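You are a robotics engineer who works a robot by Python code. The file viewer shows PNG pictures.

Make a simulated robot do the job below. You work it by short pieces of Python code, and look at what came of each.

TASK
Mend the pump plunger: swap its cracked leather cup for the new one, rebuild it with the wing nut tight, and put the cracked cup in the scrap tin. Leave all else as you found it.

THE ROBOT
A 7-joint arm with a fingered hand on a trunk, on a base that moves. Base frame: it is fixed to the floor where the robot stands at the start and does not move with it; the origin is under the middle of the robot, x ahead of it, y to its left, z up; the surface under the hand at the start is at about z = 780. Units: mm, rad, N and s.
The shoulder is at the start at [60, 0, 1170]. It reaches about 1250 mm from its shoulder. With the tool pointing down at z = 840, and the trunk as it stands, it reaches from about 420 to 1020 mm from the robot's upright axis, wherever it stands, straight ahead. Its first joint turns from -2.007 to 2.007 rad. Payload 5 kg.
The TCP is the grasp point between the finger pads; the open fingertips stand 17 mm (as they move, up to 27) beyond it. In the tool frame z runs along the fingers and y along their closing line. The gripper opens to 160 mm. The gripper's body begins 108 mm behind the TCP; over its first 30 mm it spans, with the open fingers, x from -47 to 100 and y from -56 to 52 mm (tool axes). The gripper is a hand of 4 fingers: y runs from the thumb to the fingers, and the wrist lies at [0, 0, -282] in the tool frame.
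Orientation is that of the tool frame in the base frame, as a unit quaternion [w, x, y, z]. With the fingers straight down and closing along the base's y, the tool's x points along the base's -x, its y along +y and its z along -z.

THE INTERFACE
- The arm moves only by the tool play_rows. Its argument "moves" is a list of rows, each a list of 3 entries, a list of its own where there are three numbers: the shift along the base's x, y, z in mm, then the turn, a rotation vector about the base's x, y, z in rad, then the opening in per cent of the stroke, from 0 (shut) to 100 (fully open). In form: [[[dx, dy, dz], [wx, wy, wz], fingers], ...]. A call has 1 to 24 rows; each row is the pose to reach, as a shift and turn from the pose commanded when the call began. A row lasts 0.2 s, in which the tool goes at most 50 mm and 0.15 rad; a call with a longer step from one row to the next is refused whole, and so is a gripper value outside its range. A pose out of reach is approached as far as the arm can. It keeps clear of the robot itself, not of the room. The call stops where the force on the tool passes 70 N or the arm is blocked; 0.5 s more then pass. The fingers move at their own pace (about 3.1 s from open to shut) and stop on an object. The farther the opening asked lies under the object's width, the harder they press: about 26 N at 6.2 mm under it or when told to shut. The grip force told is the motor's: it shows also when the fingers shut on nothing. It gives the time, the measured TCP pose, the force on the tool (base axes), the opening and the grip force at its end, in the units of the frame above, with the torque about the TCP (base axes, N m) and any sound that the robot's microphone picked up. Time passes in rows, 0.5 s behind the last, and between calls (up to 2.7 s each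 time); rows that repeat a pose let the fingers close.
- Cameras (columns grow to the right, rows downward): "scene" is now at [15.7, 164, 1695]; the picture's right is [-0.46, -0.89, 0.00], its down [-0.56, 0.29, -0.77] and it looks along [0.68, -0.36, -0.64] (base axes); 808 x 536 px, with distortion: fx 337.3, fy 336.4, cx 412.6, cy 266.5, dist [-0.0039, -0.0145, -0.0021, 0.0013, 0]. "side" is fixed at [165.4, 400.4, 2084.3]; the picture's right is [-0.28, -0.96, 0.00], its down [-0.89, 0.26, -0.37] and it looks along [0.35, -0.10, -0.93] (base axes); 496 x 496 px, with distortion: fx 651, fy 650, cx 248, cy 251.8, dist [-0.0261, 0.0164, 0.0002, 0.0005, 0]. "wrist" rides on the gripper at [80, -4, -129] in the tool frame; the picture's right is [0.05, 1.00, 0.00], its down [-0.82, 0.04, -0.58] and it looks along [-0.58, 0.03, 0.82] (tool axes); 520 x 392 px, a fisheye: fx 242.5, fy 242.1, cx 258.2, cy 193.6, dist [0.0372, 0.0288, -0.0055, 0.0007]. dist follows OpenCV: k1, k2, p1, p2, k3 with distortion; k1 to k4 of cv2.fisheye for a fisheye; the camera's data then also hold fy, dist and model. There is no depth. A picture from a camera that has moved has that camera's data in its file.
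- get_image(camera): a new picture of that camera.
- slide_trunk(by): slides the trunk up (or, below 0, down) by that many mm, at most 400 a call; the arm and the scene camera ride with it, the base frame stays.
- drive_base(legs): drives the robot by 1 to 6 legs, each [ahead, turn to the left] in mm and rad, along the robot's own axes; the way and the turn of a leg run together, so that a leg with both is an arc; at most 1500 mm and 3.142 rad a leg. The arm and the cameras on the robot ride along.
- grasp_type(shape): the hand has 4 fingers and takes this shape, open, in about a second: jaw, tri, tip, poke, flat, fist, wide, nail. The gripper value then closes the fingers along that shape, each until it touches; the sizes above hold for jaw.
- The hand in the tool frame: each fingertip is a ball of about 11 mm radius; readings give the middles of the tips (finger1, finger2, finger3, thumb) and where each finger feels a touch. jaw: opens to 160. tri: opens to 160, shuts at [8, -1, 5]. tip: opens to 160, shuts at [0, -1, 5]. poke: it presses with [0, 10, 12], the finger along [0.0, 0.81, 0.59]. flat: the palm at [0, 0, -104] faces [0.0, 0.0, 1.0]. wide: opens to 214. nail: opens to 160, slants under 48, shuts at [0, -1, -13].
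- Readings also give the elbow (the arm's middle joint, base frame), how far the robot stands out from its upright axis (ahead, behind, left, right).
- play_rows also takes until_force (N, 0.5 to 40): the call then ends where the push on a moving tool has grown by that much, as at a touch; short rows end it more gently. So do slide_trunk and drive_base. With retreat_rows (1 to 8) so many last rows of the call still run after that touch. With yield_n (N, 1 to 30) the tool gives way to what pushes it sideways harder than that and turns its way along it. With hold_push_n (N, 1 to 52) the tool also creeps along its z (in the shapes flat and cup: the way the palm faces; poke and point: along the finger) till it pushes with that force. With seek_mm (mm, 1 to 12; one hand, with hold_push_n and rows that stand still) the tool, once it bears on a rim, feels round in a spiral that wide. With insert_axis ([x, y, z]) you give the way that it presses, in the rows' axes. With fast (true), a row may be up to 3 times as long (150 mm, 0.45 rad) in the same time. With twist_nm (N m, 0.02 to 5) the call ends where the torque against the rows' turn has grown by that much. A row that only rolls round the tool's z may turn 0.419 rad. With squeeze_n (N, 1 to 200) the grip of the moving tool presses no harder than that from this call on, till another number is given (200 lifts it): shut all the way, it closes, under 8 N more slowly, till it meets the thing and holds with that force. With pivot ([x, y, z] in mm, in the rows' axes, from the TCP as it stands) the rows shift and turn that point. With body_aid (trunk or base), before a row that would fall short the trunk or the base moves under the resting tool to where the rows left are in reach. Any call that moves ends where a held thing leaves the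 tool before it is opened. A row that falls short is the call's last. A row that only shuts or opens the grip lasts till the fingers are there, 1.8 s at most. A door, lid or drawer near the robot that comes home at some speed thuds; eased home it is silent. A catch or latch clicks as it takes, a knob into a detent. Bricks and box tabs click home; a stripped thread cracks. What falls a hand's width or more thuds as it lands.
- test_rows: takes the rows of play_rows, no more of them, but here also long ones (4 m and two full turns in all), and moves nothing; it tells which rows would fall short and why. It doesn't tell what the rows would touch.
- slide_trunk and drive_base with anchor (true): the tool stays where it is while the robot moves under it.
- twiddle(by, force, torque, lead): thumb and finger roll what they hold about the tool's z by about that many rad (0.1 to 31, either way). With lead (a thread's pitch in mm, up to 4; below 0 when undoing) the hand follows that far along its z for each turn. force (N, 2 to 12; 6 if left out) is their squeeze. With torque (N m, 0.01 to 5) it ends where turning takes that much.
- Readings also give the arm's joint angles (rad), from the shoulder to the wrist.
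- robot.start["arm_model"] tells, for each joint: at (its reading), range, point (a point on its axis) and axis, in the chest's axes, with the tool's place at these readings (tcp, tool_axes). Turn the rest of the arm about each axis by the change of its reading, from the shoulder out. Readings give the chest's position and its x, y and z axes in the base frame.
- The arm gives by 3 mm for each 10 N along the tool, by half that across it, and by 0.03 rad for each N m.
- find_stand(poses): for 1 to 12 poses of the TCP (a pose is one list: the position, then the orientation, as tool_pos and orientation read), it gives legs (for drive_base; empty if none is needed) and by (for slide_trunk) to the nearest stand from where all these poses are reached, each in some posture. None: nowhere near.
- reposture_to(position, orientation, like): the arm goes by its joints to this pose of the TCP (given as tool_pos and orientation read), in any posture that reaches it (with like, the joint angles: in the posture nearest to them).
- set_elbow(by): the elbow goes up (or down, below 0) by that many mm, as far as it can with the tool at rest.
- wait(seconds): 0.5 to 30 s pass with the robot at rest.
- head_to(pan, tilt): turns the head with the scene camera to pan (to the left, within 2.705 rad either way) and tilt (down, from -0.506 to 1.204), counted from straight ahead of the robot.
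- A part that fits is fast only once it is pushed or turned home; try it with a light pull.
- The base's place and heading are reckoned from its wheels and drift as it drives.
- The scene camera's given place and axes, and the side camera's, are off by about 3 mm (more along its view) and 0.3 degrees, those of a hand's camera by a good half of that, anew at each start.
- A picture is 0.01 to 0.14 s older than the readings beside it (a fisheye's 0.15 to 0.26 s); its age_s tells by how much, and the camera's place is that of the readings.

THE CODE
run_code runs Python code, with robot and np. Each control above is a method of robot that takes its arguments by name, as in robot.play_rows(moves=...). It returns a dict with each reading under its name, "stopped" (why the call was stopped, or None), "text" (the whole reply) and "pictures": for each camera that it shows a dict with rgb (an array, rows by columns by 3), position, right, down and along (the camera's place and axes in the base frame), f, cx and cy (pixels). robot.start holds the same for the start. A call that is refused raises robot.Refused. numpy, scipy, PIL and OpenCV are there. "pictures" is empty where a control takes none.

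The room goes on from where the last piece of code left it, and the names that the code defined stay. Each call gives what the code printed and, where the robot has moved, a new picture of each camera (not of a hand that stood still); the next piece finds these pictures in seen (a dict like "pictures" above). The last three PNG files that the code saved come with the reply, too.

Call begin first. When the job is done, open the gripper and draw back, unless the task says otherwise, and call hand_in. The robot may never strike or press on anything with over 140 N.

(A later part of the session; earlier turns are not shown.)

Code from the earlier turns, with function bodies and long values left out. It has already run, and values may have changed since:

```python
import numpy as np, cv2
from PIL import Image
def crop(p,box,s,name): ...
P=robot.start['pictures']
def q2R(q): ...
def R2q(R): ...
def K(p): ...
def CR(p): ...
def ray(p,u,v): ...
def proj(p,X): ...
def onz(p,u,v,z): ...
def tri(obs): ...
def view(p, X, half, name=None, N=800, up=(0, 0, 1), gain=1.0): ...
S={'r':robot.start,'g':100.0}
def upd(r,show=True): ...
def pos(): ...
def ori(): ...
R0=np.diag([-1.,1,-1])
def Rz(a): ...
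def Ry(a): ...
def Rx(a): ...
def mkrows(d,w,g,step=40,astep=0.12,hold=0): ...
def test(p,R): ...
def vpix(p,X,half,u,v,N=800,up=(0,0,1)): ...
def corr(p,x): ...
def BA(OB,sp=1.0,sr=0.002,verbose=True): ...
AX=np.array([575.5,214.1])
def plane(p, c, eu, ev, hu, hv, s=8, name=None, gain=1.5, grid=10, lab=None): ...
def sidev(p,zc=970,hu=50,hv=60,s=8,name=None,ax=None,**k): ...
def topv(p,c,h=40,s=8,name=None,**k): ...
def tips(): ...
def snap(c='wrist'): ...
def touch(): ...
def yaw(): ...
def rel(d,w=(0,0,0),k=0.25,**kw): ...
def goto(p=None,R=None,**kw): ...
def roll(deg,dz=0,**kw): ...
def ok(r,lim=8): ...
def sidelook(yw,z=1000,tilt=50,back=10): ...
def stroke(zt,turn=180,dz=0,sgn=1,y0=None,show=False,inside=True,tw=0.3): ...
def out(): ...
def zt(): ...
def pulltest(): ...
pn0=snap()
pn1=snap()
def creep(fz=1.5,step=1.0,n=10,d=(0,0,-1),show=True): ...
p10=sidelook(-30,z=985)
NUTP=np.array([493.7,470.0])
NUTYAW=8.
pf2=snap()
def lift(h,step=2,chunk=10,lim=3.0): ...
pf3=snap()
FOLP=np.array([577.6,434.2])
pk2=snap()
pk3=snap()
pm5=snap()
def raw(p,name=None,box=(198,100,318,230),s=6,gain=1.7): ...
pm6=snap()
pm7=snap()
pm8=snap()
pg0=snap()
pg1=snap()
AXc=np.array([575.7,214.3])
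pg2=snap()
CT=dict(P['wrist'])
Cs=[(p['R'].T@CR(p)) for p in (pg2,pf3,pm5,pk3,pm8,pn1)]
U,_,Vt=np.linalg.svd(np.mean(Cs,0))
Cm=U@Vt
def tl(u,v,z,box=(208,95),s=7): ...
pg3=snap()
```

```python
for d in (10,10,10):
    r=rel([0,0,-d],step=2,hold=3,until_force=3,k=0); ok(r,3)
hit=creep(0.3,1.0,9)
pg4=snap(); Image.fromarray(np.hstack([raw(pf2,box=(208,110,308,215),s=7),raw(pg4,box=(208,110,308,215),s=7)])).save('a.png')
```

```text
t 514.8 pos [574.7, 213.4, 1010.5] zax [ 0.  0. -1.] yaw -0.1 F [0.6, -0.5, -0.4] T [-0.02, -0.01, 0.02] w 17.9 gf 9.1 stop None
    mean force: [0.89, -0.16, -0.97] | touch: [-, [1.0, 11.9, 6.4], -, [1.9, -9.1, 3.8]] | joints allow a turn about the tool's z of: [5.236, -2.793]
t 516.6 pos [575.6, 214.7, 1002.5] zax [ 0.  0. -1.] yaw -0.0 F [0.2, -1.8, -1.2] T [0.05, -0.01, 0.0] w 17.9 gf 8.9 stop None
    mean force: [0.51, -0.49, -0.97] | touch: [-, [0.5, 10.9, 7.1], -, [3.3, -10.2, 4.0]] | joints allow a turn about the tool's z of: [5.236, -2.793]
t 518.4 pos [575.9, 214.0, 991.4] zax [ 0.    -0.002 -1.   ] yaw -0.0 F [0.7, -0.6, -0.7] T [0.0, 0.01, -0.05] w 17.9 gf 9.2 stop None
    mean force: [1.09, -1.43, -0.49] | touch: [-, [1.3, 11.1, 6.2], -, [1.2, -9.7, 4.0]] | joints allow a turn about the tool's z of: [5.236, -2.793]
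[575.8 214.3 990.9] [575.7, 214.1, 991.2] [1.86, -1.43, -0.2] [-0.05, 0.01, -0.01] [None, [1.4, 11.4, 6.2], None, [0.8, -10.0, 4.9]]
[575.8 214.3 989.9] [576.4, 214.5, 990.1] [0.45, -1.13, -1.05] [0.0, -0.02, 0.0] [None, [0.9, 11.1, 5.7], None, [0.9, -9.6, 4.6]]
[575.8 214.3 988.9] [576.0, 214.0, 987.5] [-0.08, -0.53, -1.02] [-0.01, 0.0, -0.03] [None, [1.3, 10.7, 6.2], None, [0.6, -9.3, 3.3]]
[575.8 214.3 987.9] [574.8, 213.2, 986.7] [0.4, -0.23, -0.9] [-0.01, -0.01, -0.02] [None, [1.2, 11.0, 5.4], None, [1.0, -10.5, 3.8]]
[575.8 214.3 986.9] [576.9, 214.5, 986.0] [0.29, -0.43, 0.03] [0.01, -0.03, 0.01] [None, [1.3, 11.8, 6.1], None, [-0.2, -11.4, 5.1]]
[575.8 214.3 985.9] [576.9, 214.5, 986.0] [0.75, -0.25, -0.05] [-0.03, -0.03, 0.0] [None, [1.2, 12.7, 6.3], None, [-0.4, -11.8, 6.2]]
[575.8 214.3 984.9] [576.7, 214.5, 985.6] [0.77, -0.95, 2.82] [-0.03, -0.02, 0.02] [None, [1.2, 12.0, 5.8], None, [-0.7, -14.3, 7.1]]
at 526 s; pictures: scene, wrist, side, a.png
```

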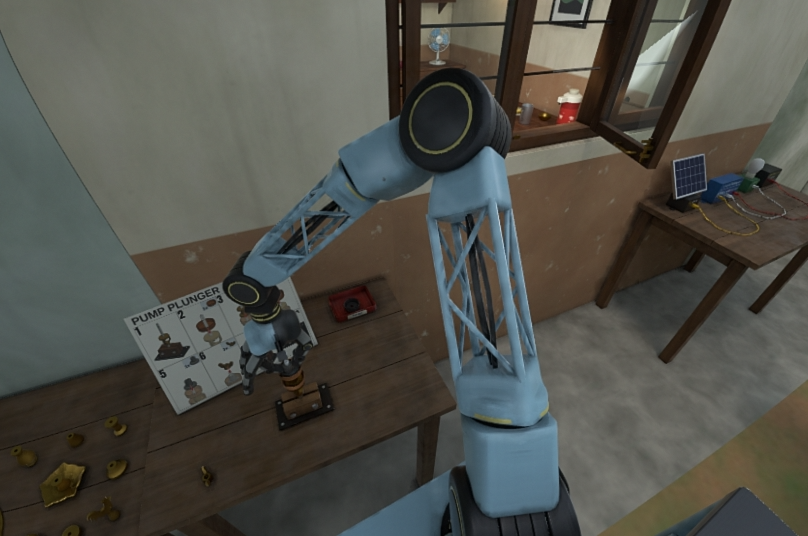

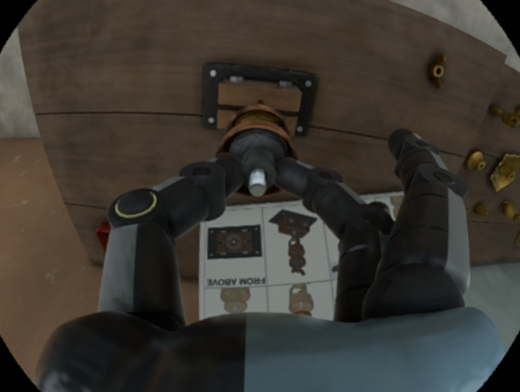

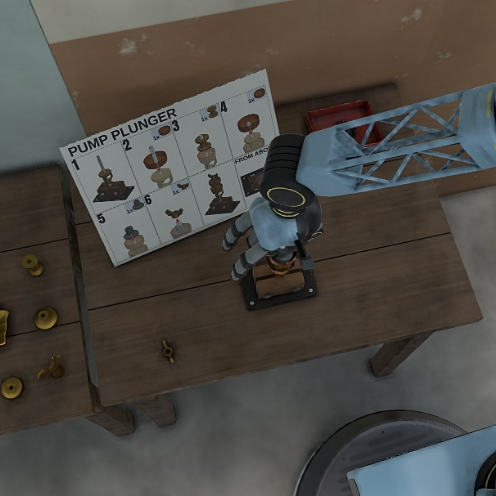

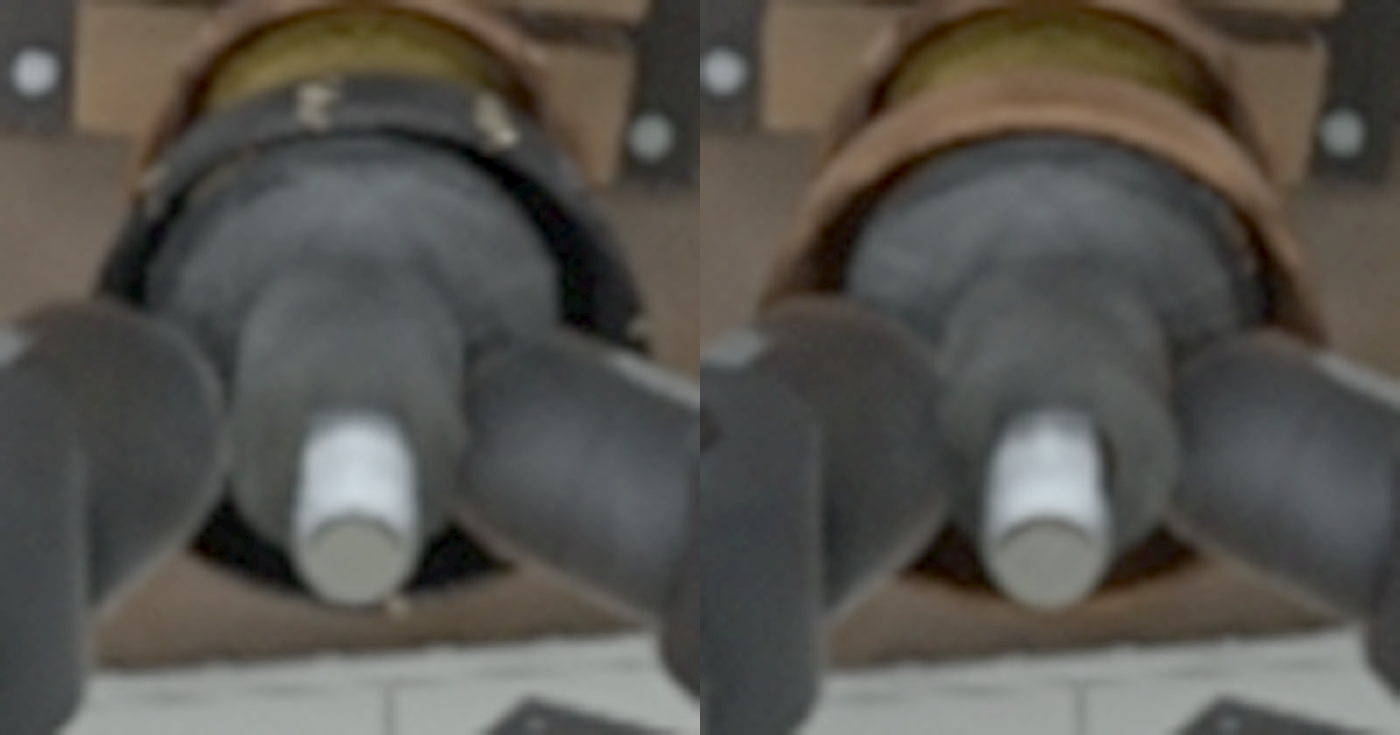

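```python
rel([0,0,3],hold=1,show=False)
rel([0,0,0],g=18,hold=2)
ok(goto([*AX,1040],R0,step=6,hold=1,until_force=4)); S['yaw']=0
p11=sidelook(-30,z=985)
Image.fromarray(np.hstack([sidev(p10,960,40,55,8),sidev(p11,960,40,55,8)])).save('a.png')
```

```text
t 528.4 pos [574.4, 214.8, 988.4] zax [ 0.  0. -1.] yaw -0.0 F [-0.2, -1.0, 0.1] T [0.0, -0.01, -0.02] w 30.4 gf 0.0 stop None
    mean force: [0.69, -0.06, 0.0] | joints allow a turn about the tool's z of: [5.236, -2.793]
t 530.9 pos [574.6, 212.9, 1040.1] zax [ 0.002  0.    -1.   ] yaw -0.0 F [0.9, 0.8, -0.9] T [0.02, 0.0, 0.04] w 30.1 gf 0.1 stop None
    joints allow a turn about the tool's z of: [5.236, -2.793]
t 539.2 pos [567.5, 220.3, 984.0] zax [ 0.665 -0.38  -0.643] yaw -29.7 F [-0.5, -0.4, -0.5] T [0.02, 0.01, 0.02] w 119.8 gf 0.0 stop None
    mean force: [-0.02, -0.44, -0.09] | joints allow a turn about the tool's z of: [1.745, -4.014]
t 542.9 pos [575.7, 213.6, 1060.0] zax [-0.002  0.001 -1.   ] yaw -29.9 F [0.1, -1.6, -0.7] T [-0.01, 0.03, 0.0] w 119.8 gf 0.1 stop None
    joints allow a turn about the tool's z of: [3.665, -3.316]
at 543 s; pictures: scene, wrist, side, a.png
```

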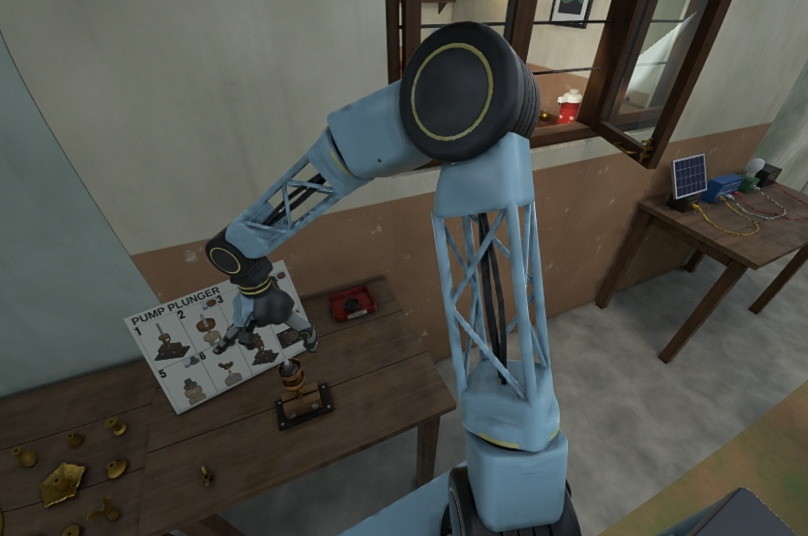

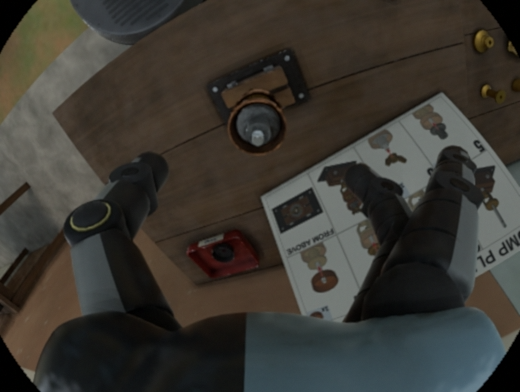

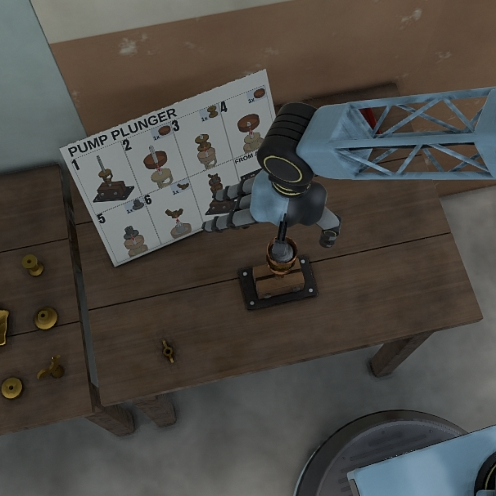

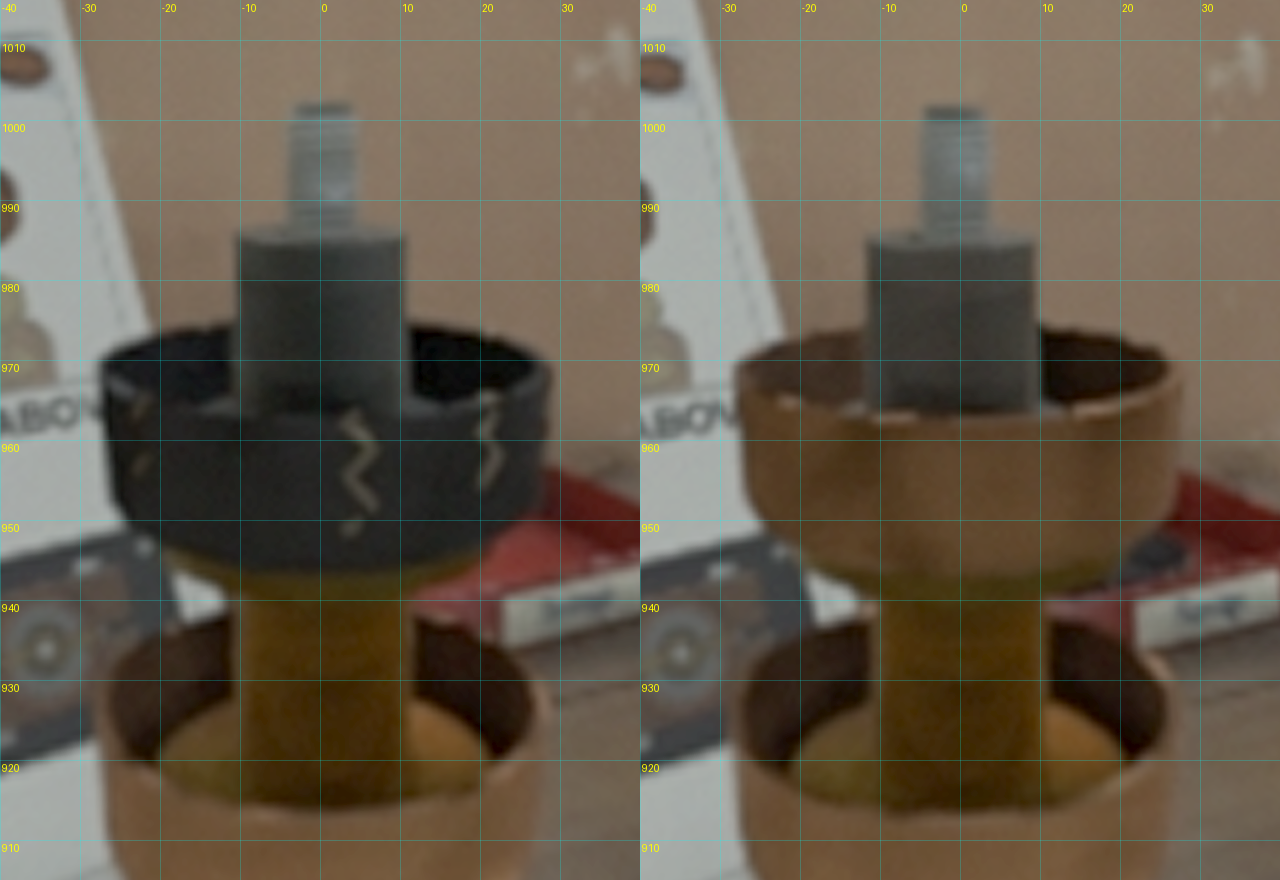

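```python
Rq=Rz(NUTYAW)@R0
ok(goto([*NUTP,1060],Rq,step=30,hold=0,g=22,show=False)); S['yaw']=NUTYAW
ok(goto([*NUTP,840],Rq,step=30,hold=2)); pq0=snap()
ok(goto([*NUTP,802],Rq,step=6,hold=2,until_force=4))
creep(0.8,1.0,6)
pq1=snap()
Image.fromarray(np.hstack([topv(pq0,[*NUTP,794.5],32.5,10),raw(pq1,s=5),raw(pn0,s=5)])).save('a.png')
```

```text
t 547.4 pos [493.4, 471.7, 840.1] zax [ 0.    -0.002 -1.   ] yaw 7.9 F [0.8, 0.6, 0.0] T [-0.01, 0.01, -0.01] w 36.2 gf 0.1 stop None
    mean force: [0.29, -0.31, -0.57] | joints allow a turn about the tool's z of: [4.712, -2.967]
t 549.8 pos [494.1, 468.6, 800.7] zax [ 0.    -0.002 -1.   ] yaw 7.9 F [-0.7, 0.4, 0.3] T [0.0, 0.03, 0.01] w 36.2 gf 0.2 stop None
    mean force: [0.04, 0.11, 0.23] | joints allow a turn about the tool's z of: [4.712, -2.967]
[493.8 469.6 800.7] [494.8, 469.4, 799.2] [-0.1, 0.02, -0.19] [-0.02, 0.0, 0.0] None
[493.8 469.6 799.7] [495.9, 469.6, 799.1] [-0.11, 0.04, -0.13] [0.0, 0.01, 0.0] None
[493.8 469.6 798.7] [495.6, 469.2, 799.1] [0.1, 0.16, 1.64] [0.06, 0.03, -0.01] [None, [0.5, 25.9, 19.3], None, None]
at 553 s; pictures: scene, wrist, side, a.png
```

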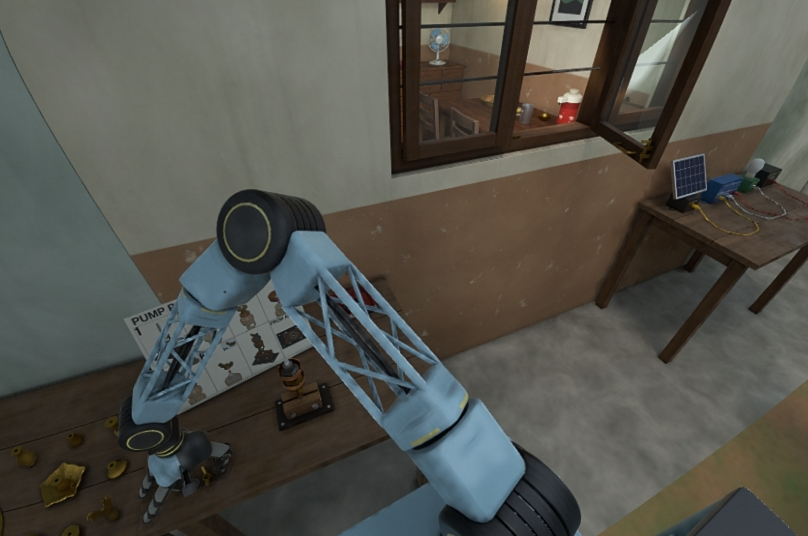

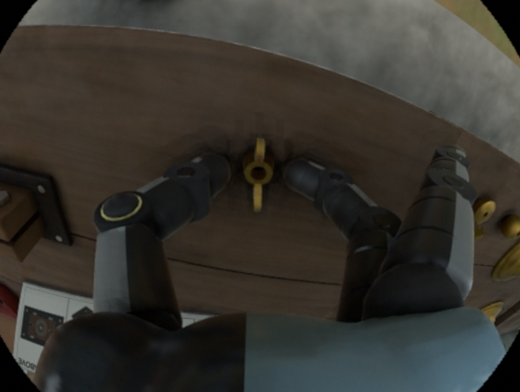

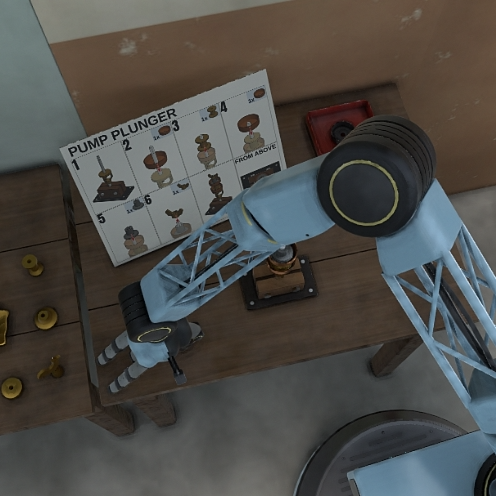

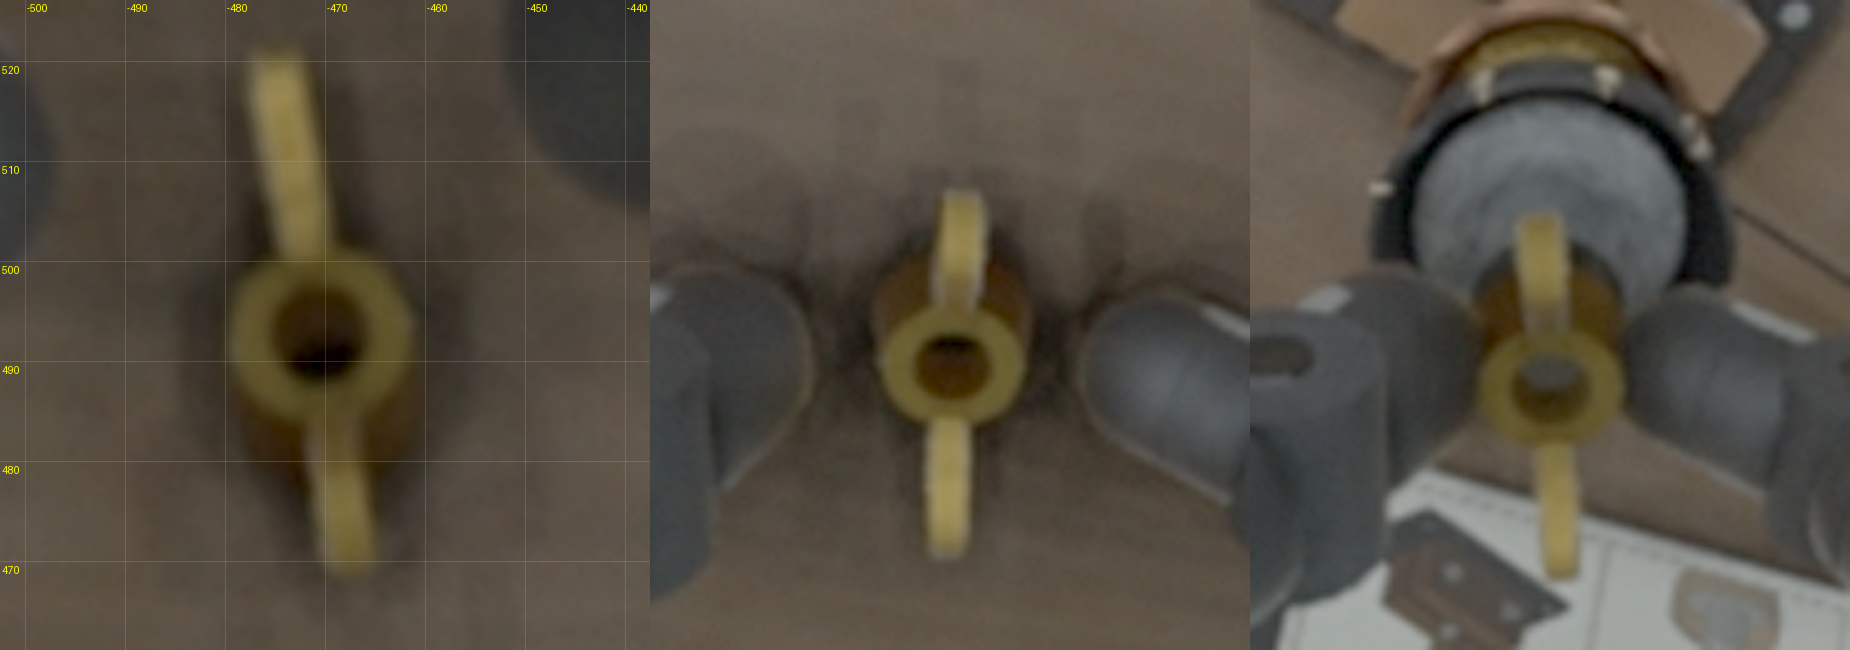

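```python
print(tl(303,368,5.0,(198,100),5),tl(300,388,2.0,(198,100),5))
print('tip mid', tl(298,372,5.0,(198,100),5))
rel([0,0,1.2],hold=1,show=False)
d=S['cR']@np.array([1.6,0.3,0]); rel([d[0],d[1],0],hold=1,show=False)
rel([0,0,0],g=16,hold=1,show=False)
rel([0,0,-1.5],hold=3)
rel([0,0,0],g=0,hold=5,squeeze_n=7,hold_push_n=3)
pq2=snap(); NQ=S['c'].copy()
r=rel([0,0,10],step=2,hold=3)
pq3=snap()
Image.fromarray(np.hstack([raw(pq2,s=5),raw(pq3,s=5),raw(pn1,s=5)])).save('a.png')
```

```text
[0.89 0.53 5.  ] [-0.3   0.21  2.  ]
tip mid [ 0.26 -0.08  5.  ]
t 557.0 pos [491.3, 470.3, 799.6] zax [ 0.    -0.004 -1.   ] yaw 7.9 F [-1.0, -1.3, 1.0] T [-0.01, 0.02, -0.01] w 26.4 gf 0.1 stop None
    mean force: [0.2, -0.42, 0.32] | joints allow a turn about the tool's z of: [4.712, -2.967]
t 559.5 pos [491.6, 469.9, 797.7] zax [ 0.002 -0.006 -1.   ] yaw 7.8 F [0.8, -0.7, 3.0] T [-0.04, -0.01, 0.03] w 16.0 gf 7.1 stop None
    mean force: [0.1, -0.57, 3.06] | touch: [-, [-2.4, 7.8, 6.9], -, [-0.8, -13.6, 9.5]] | joints allow a turn about the tool's z of: [4.712, -2.967]
t 561.3 pos [492.6, 470.5, 807.6] zax [ 0.    -0.002 -1.   ] yaw 8.0 F [0.3, 0.1, -0.8] T [0.0, -0.02, 0.01] w 15.9 gf 7.3 stop None
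    mean force: [-0.03, 0.2, -0.42] | touch: [-, [-2.6, 7.7, 6.3], -, [-2.4, -10.0, 4.8]] | joints allow a turn about the tool's z of: [4.712, -2.967]
at 561 s; pictures: scene, wrist, side, a.png
```

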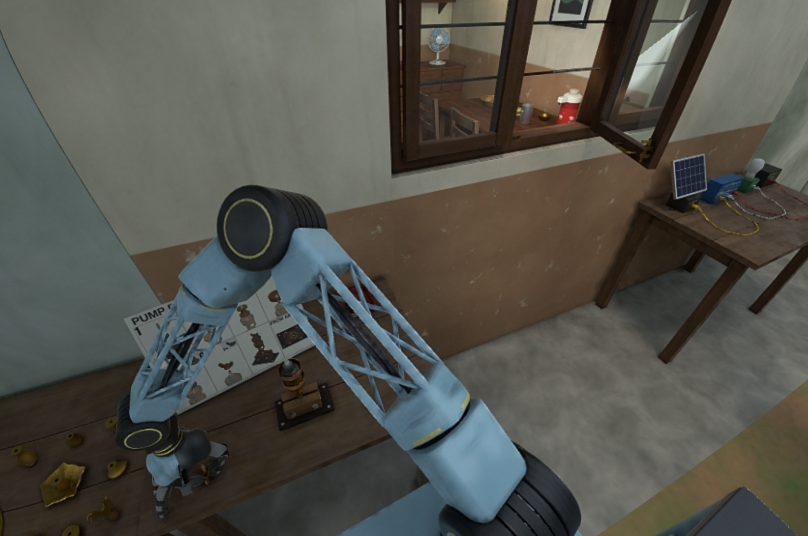

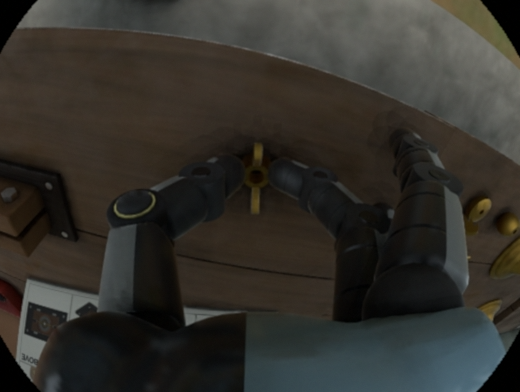

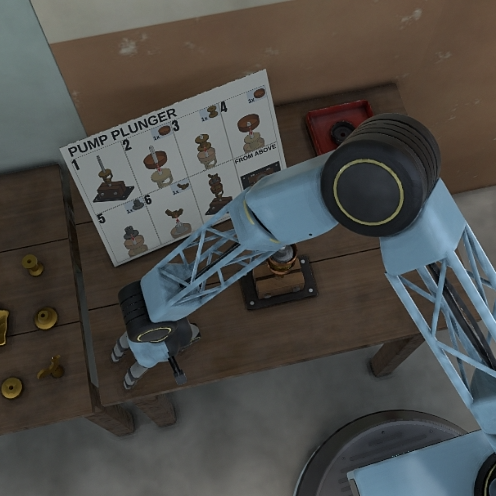

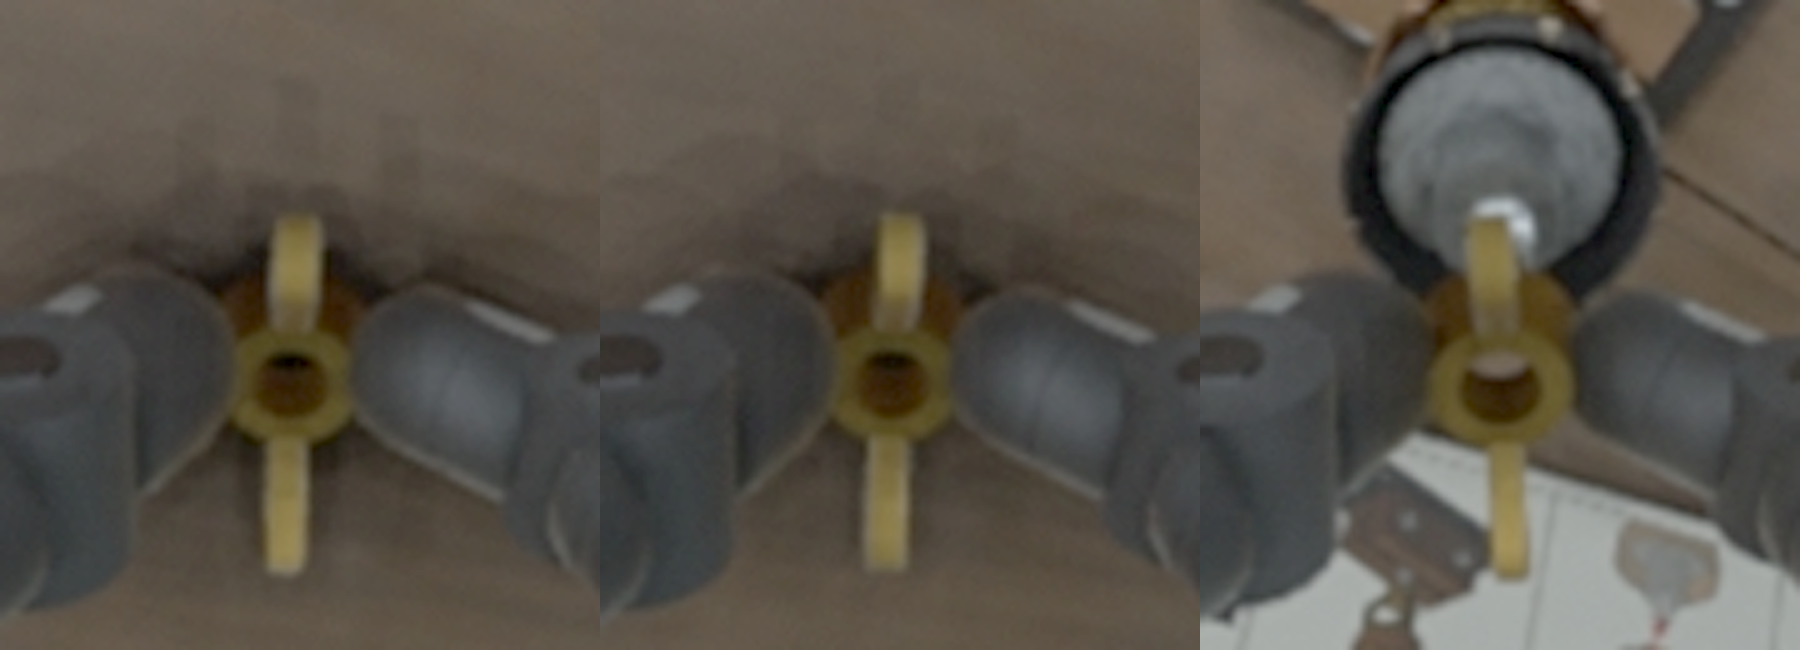

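```python
rel([0,0,-9.5],step=2,hold=3)
rel([0,0,0],g=16,hold=2)
rel([0,0,1.5],hold=1,show=False)
pq4=snap()
d=S['cR']@np.array([-2.0,-0.5,0]); rel([d[0],d[1],0],hold=1,show=False)
rel([0,0,-1.2],hold=3)
rel([0,0,0],g=0,hold=5,squeeze_n=7,hold_push_n=3)
pq2=snap(); NQ=S['c'].copy()
r=rel([0,0,10],step=2,hold=3)
pq3=snap()
Image.fromarray(np.hstack([raw(pq4,s=5),raw(pq2,s=5),raw(pq3,s=5)])).save('a.png')
```

```text
t 563.0 pos [492.4, 470.5, 797.9] zax [ 0.    -0.002 -1.   ] yaw 8.0 F [0.3, -0.5, 0.2] T [-0.03, 0.01, -0.03] w 15.9 gf 6.9 stop None
    mean force: [0.23, -0.12, -0.28] | touch: [-, [-2.3, 8.8, 6.2], -, [-2.4, -11.3, 5.7]] | joints allow a turn about the tool's z of: [4.712, -2.967]
t 564.8 pos [492.3, 470.7, 797.9] zax [ 0.    -0.002 -1.   ] yaw 8.0 F [0.3, -0.1, 0.6] T [-0.04, 0.02, 0.02] w 25.6 gf 0.1 stop None
    mean force: [-0.15, 0.0, 0.98] | touch: [-, [0.2, 20.1, 18.2], -, -] | joints allow a turn about the tool's z of: [4.712, -2.967]
t 567.3 pos [494.0, 469.5, 799.8] zax [ 0.    -0.002 -1.   ] yaw 8.0 F [0.2, -0.3, 0.5] T [-0.01, 0.01, 0.0] w 26.7 gf 0.0 stop None
    mean force: [0.17, -0.22, 0.0] | joints allow a turn about the tool's z of: [4.712, -2.967]
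t 569.8 pos [494.0, 469.6, 799.6] zax [ 0.002 -0.006 -1.   ] yaw 7.9 F [0.5, -1.1, 3.4] T [-0.07, 0.0, 0.02] w 15.7 gf 7.4 stop None
    mean force: [-0.12, -0.56, 2.85] | touch: [-, [0.0, 7.5, 6.9], -, [-0.5, -15.1, 10.5]] | joints allow a turn about the tool's z of: [4.712, -2.967]
t 571.6 pos [493.8, 469.1, 808.1] zax [ 0.  0. -1.] yaw 7.9 F [0.7, -0.5, -0.7] T [0.02, 0.02, -0.02] w 15.6 gf 6.9 stop None
    mean force: [0.42, -0.16, -0.5] | touch: [-, [-0.5, 7.7, 7.8], -, [0.6, -9.7, 5.2]] | joints allow a turn about the tool's z of: [4.712, -2.967]
at 572 s; pictures: scene, wrist, side, a.png
```

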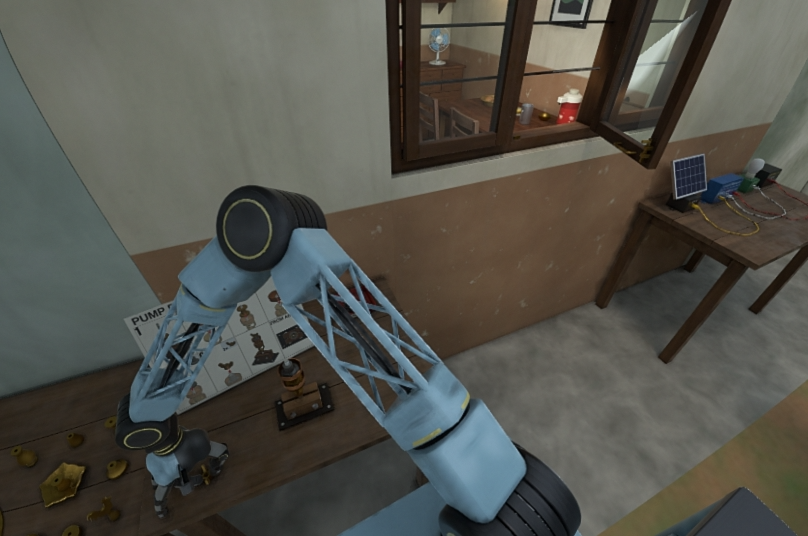

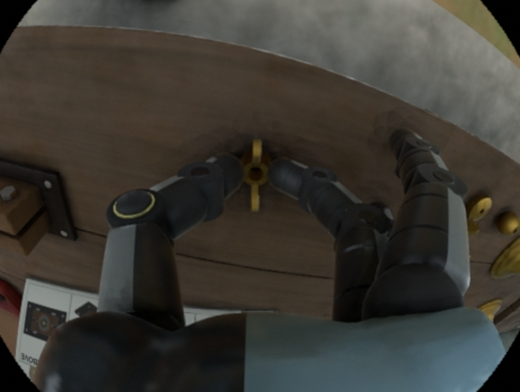

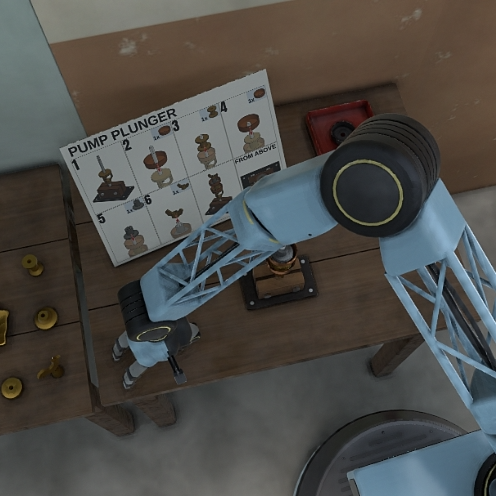

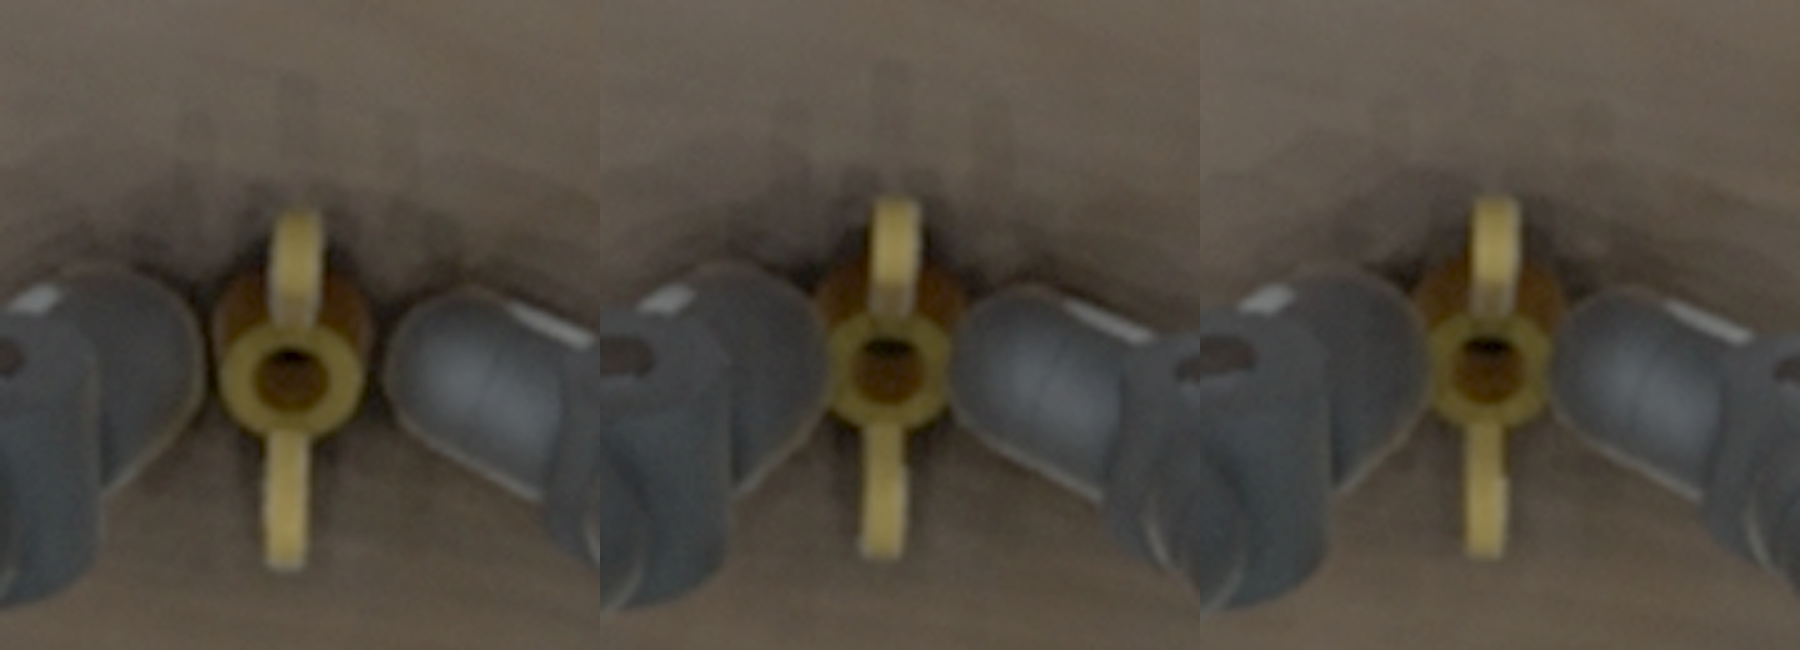

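```python
ok(goto([*NUTP,1060],Rq,step=15,hold=0,show=False))
AXn=np.array([575.6,215.3])
ok(goto([*AXn,1060],R0,step=15,hold=2)); S['yaw']=0
ok(goto([*AXn,1037],R0,step=5,hold=3)); pq5=snap()
ok(goto([*AXn,1023],R0,step=3,hold=3,until_force=3)); pq6=snap()
Image.fromarray(np.hstack([raw(pq5,box=(208,100,308,220),s=6),raw(pq6,box=(208,100,308,220),s=6),raw(pg3,box=(208,100,308,220),s=6)])).save('a.png')
```

```text
t 580.0 pos [576.1, 213.6, 1058.3] zax [-0.002  0.006 -1.   ] yaw 0.2 F [-0.7, 0.3, 0.0] T [0.01, 0.02, 0.01] w 14.6 gf 7.2 stop None
    mean force: [-0.02, -0.32, -0.3] | touch: [-, [0.3, 8.0, 6.6], -, [0.4, -10.2, 6.0]] | joints allow a turn about the tool's z of: [4.189, -2.793]
t 581.6 pos [575.5, 213.9, 1036.0] zax [-0.002  0.006 -1.   ] yaw 0.2 F [0.0, 0.0, -0.9] T [-0.02, 0.0, 0.01] w 14.6 gf 6.7 stop None
    mean force: [0.11, -0.32, -0.57] | touch: [-, [0.6, 7.9, 6.9], -, [-0.2, -9.6, 5.8]] | joints allow a turn about the tool's z of: [5.236, -2.793]
t 583.4 pos [576.0, 215.8, 1022.8] zax [-0.002  0.006 -1.   ] yaw 0.1 F [-0.1, 0.4, -0.6] T [-0.02, 0.03, -0.02] w 14.6 gf 7.6 stop None
    mean force: [-0.16, -0.15, -0.51] | touch: [-, [-0.6, 7.9, 6.9], -, [0.0, -10.3, 5.1]] | joints allow a turn about the tool's z of: [5.236, -2.793]
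at 583 s; pictures: scene, wrist, side, a.png
```

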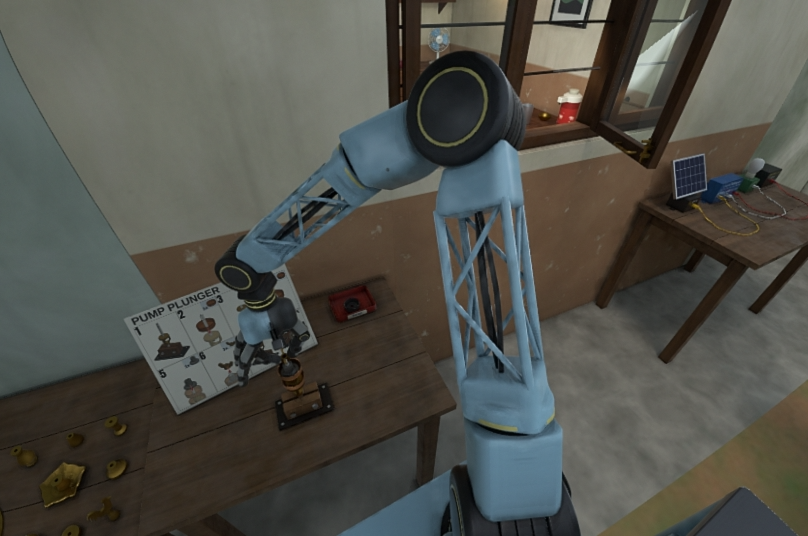

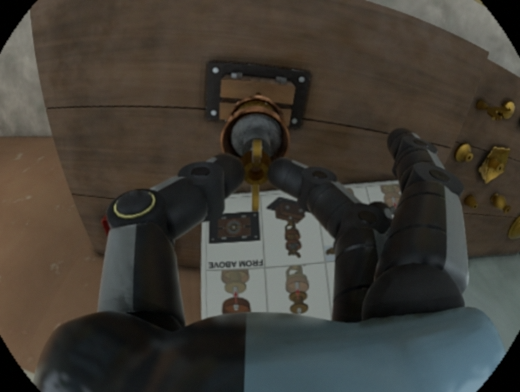

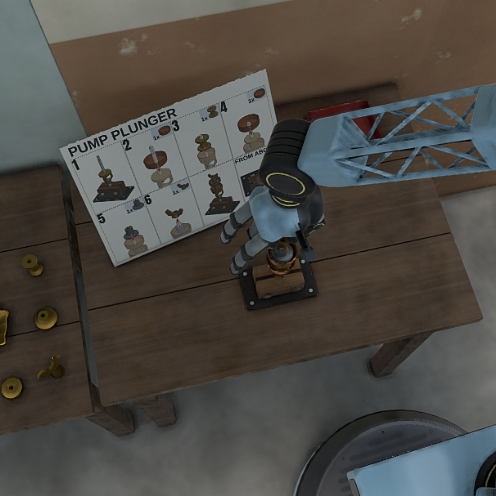

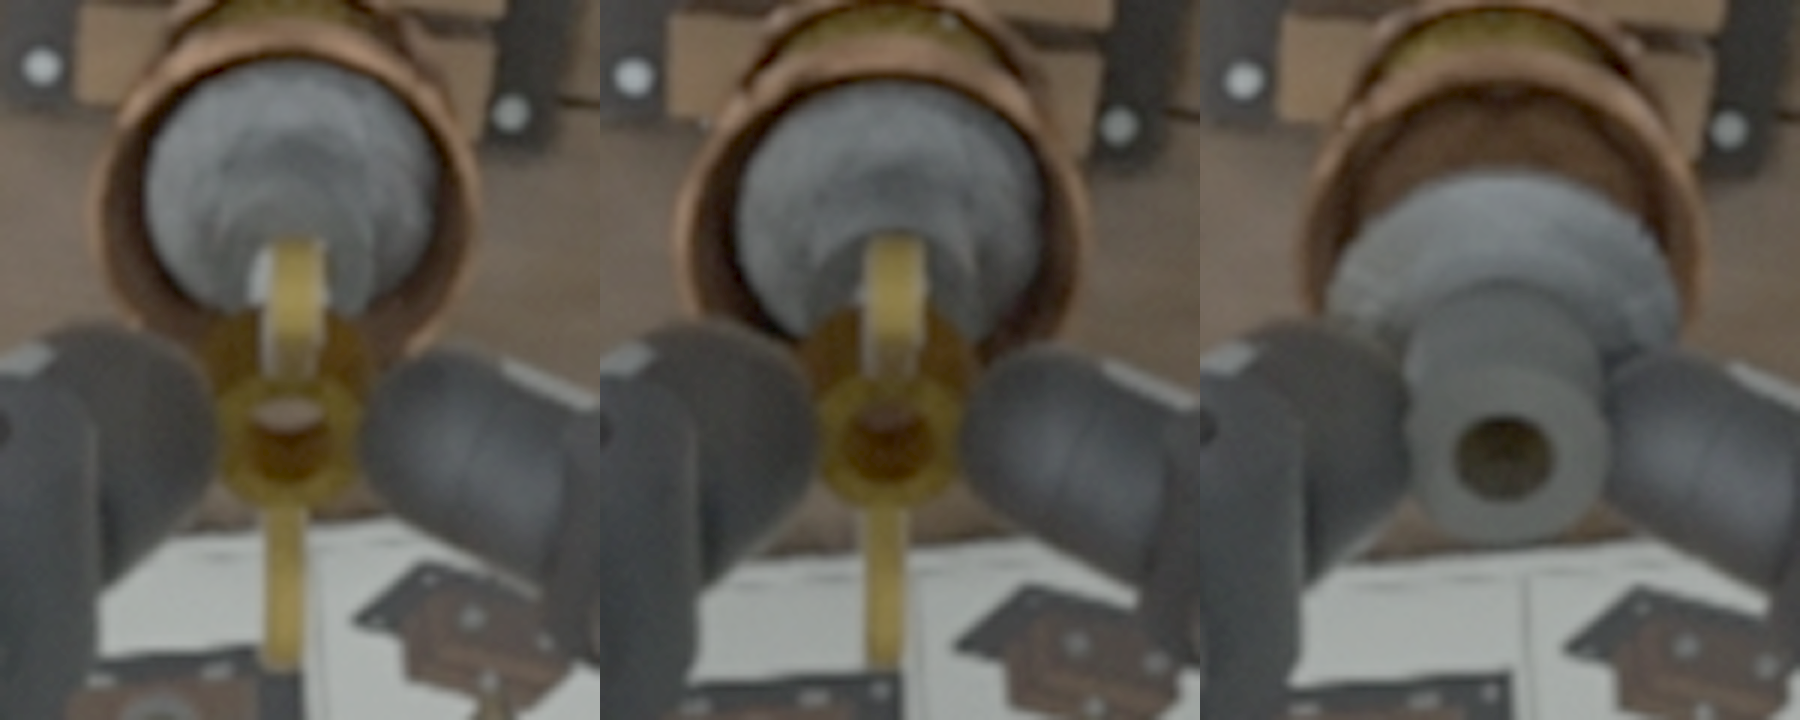

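```python
rel([0,-0.4,0],[-0.003,0,0],hold=1,show=False)
hit=creep(0.8,1.0,16)
pq7=snap(); raw(pq7,'a.png',box=(208,110,308,220),s=7)
```

```text
[ 575.7  215.  1022. ] [576.4, 215.5, 1020.9] [-0.21, -0.05, -0.68] [0.04, -0.01, -0.04] [None, [0.1, 7.9, 7.1], None, [-0.3, -10.1, 5.4]]
[ 575.7  215.  1021. ] [576.6, 215.5, 1019.9] [0.11, 0.17, -0.07] [0.04, 0.03, 0.0] [None, [0.4, 8.0, 7.3], None, [-0.6, -10.5, 6.9]]
[ 575.7  215.  1020. ] [575.7, 215.4, 1018.5] [-0.46, 0.14, -0.22] [0.0, -0.01, 0.01] [None, [0.2, 7.9, 7.1], None, [0.7, -10.8, 5.9]]
[ 575.7  215.  1019. ] [575.7, 216.0, 1017.8] [-0.42, -0.13, -0.21] [-0.02, 0.01, -0.04] [None, [0.2, 7.9, 6.4], None, [0.6, -9.4, 6.4]]
[ 575.7  215.  1018. ] [575.6, 215.4, 1016.8] [-0.55, -0.35, -0.6] [-0.04, 0.02, 0.01] [None, [0.1, 8.4, 6.4], None, [0.1, -10.3, 6.0]]
[ 575.7  215.  1017. ] [575.9, 215.2, 1016.1] [-0.79, -0.48, -0.38] [0.05, 0.01, 0.0] [None, [-0.5, 8.8, 7.8], None, [0.6, -10.6, 5.6]]
[ 575.7  215.  1016. ] [575.9, 215.2, 1015.7] [-0.53, -0.44, -0.12] [-0.04, 0.02, 0.0] [None, [0.2, 9.0, 8.0], None, [0.1, -10.0, 5.8]]
[ 575.7  215.  1015. ] [575.7, 215.3, 1014.0] [-0.7, -0.4, -0.35] [-0.01, 0.04, 0.02] [None, [0.4, 8.5, 7.7], None, [-0.2, -9.3, 6.3]]
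[ 575.7  215.  1014. ] [576.1, 215.5, 1012.7] [-0.99, -0.63, -0.45] [-0.03, 0.03, 0.01] [None, [0.4, 9.0, 6.4], None, [0.0, -10.4, 5.9]]
[ 575.7  215.  1013. ] [576.0, 215.5, 1012.5] [-0.8, -0.72, -0.7] [-0.02, 0.01, -0.02] [None, [0.6, 8.7, 5.4], None, [0.5, -10.8, 5.8]]
[ 575.7  215.  1012. ] [574.8, 213.8, 1011.0] [-3.21, -0.8, -0.13] [0.03, 0.0, -0.02] [None, [0.6, 9.5, 8.1], None, [-0.5, -10.0, 5.8]]
[ 575.7  215.  1011. ] [574.8, 213.8, 1011.0] [-3.13, -0.21, -0.16] [0.05, 0.03, -0.02] [None, [0.3, 8.8, 8.4], None, [-0.4, -10.2, 6.4]]
[ 575.7  215.  1010. ] [576.0, 213.5, 1010.3] [-3.3, -0.03, 4.03] [0.05, 0.01, 0.0] [None, [0.7, 8.7, 8.1], None, [-0.1, -9.3, 4.9]]
at 599 s; pictures: scene, wrist, side, a.png
```

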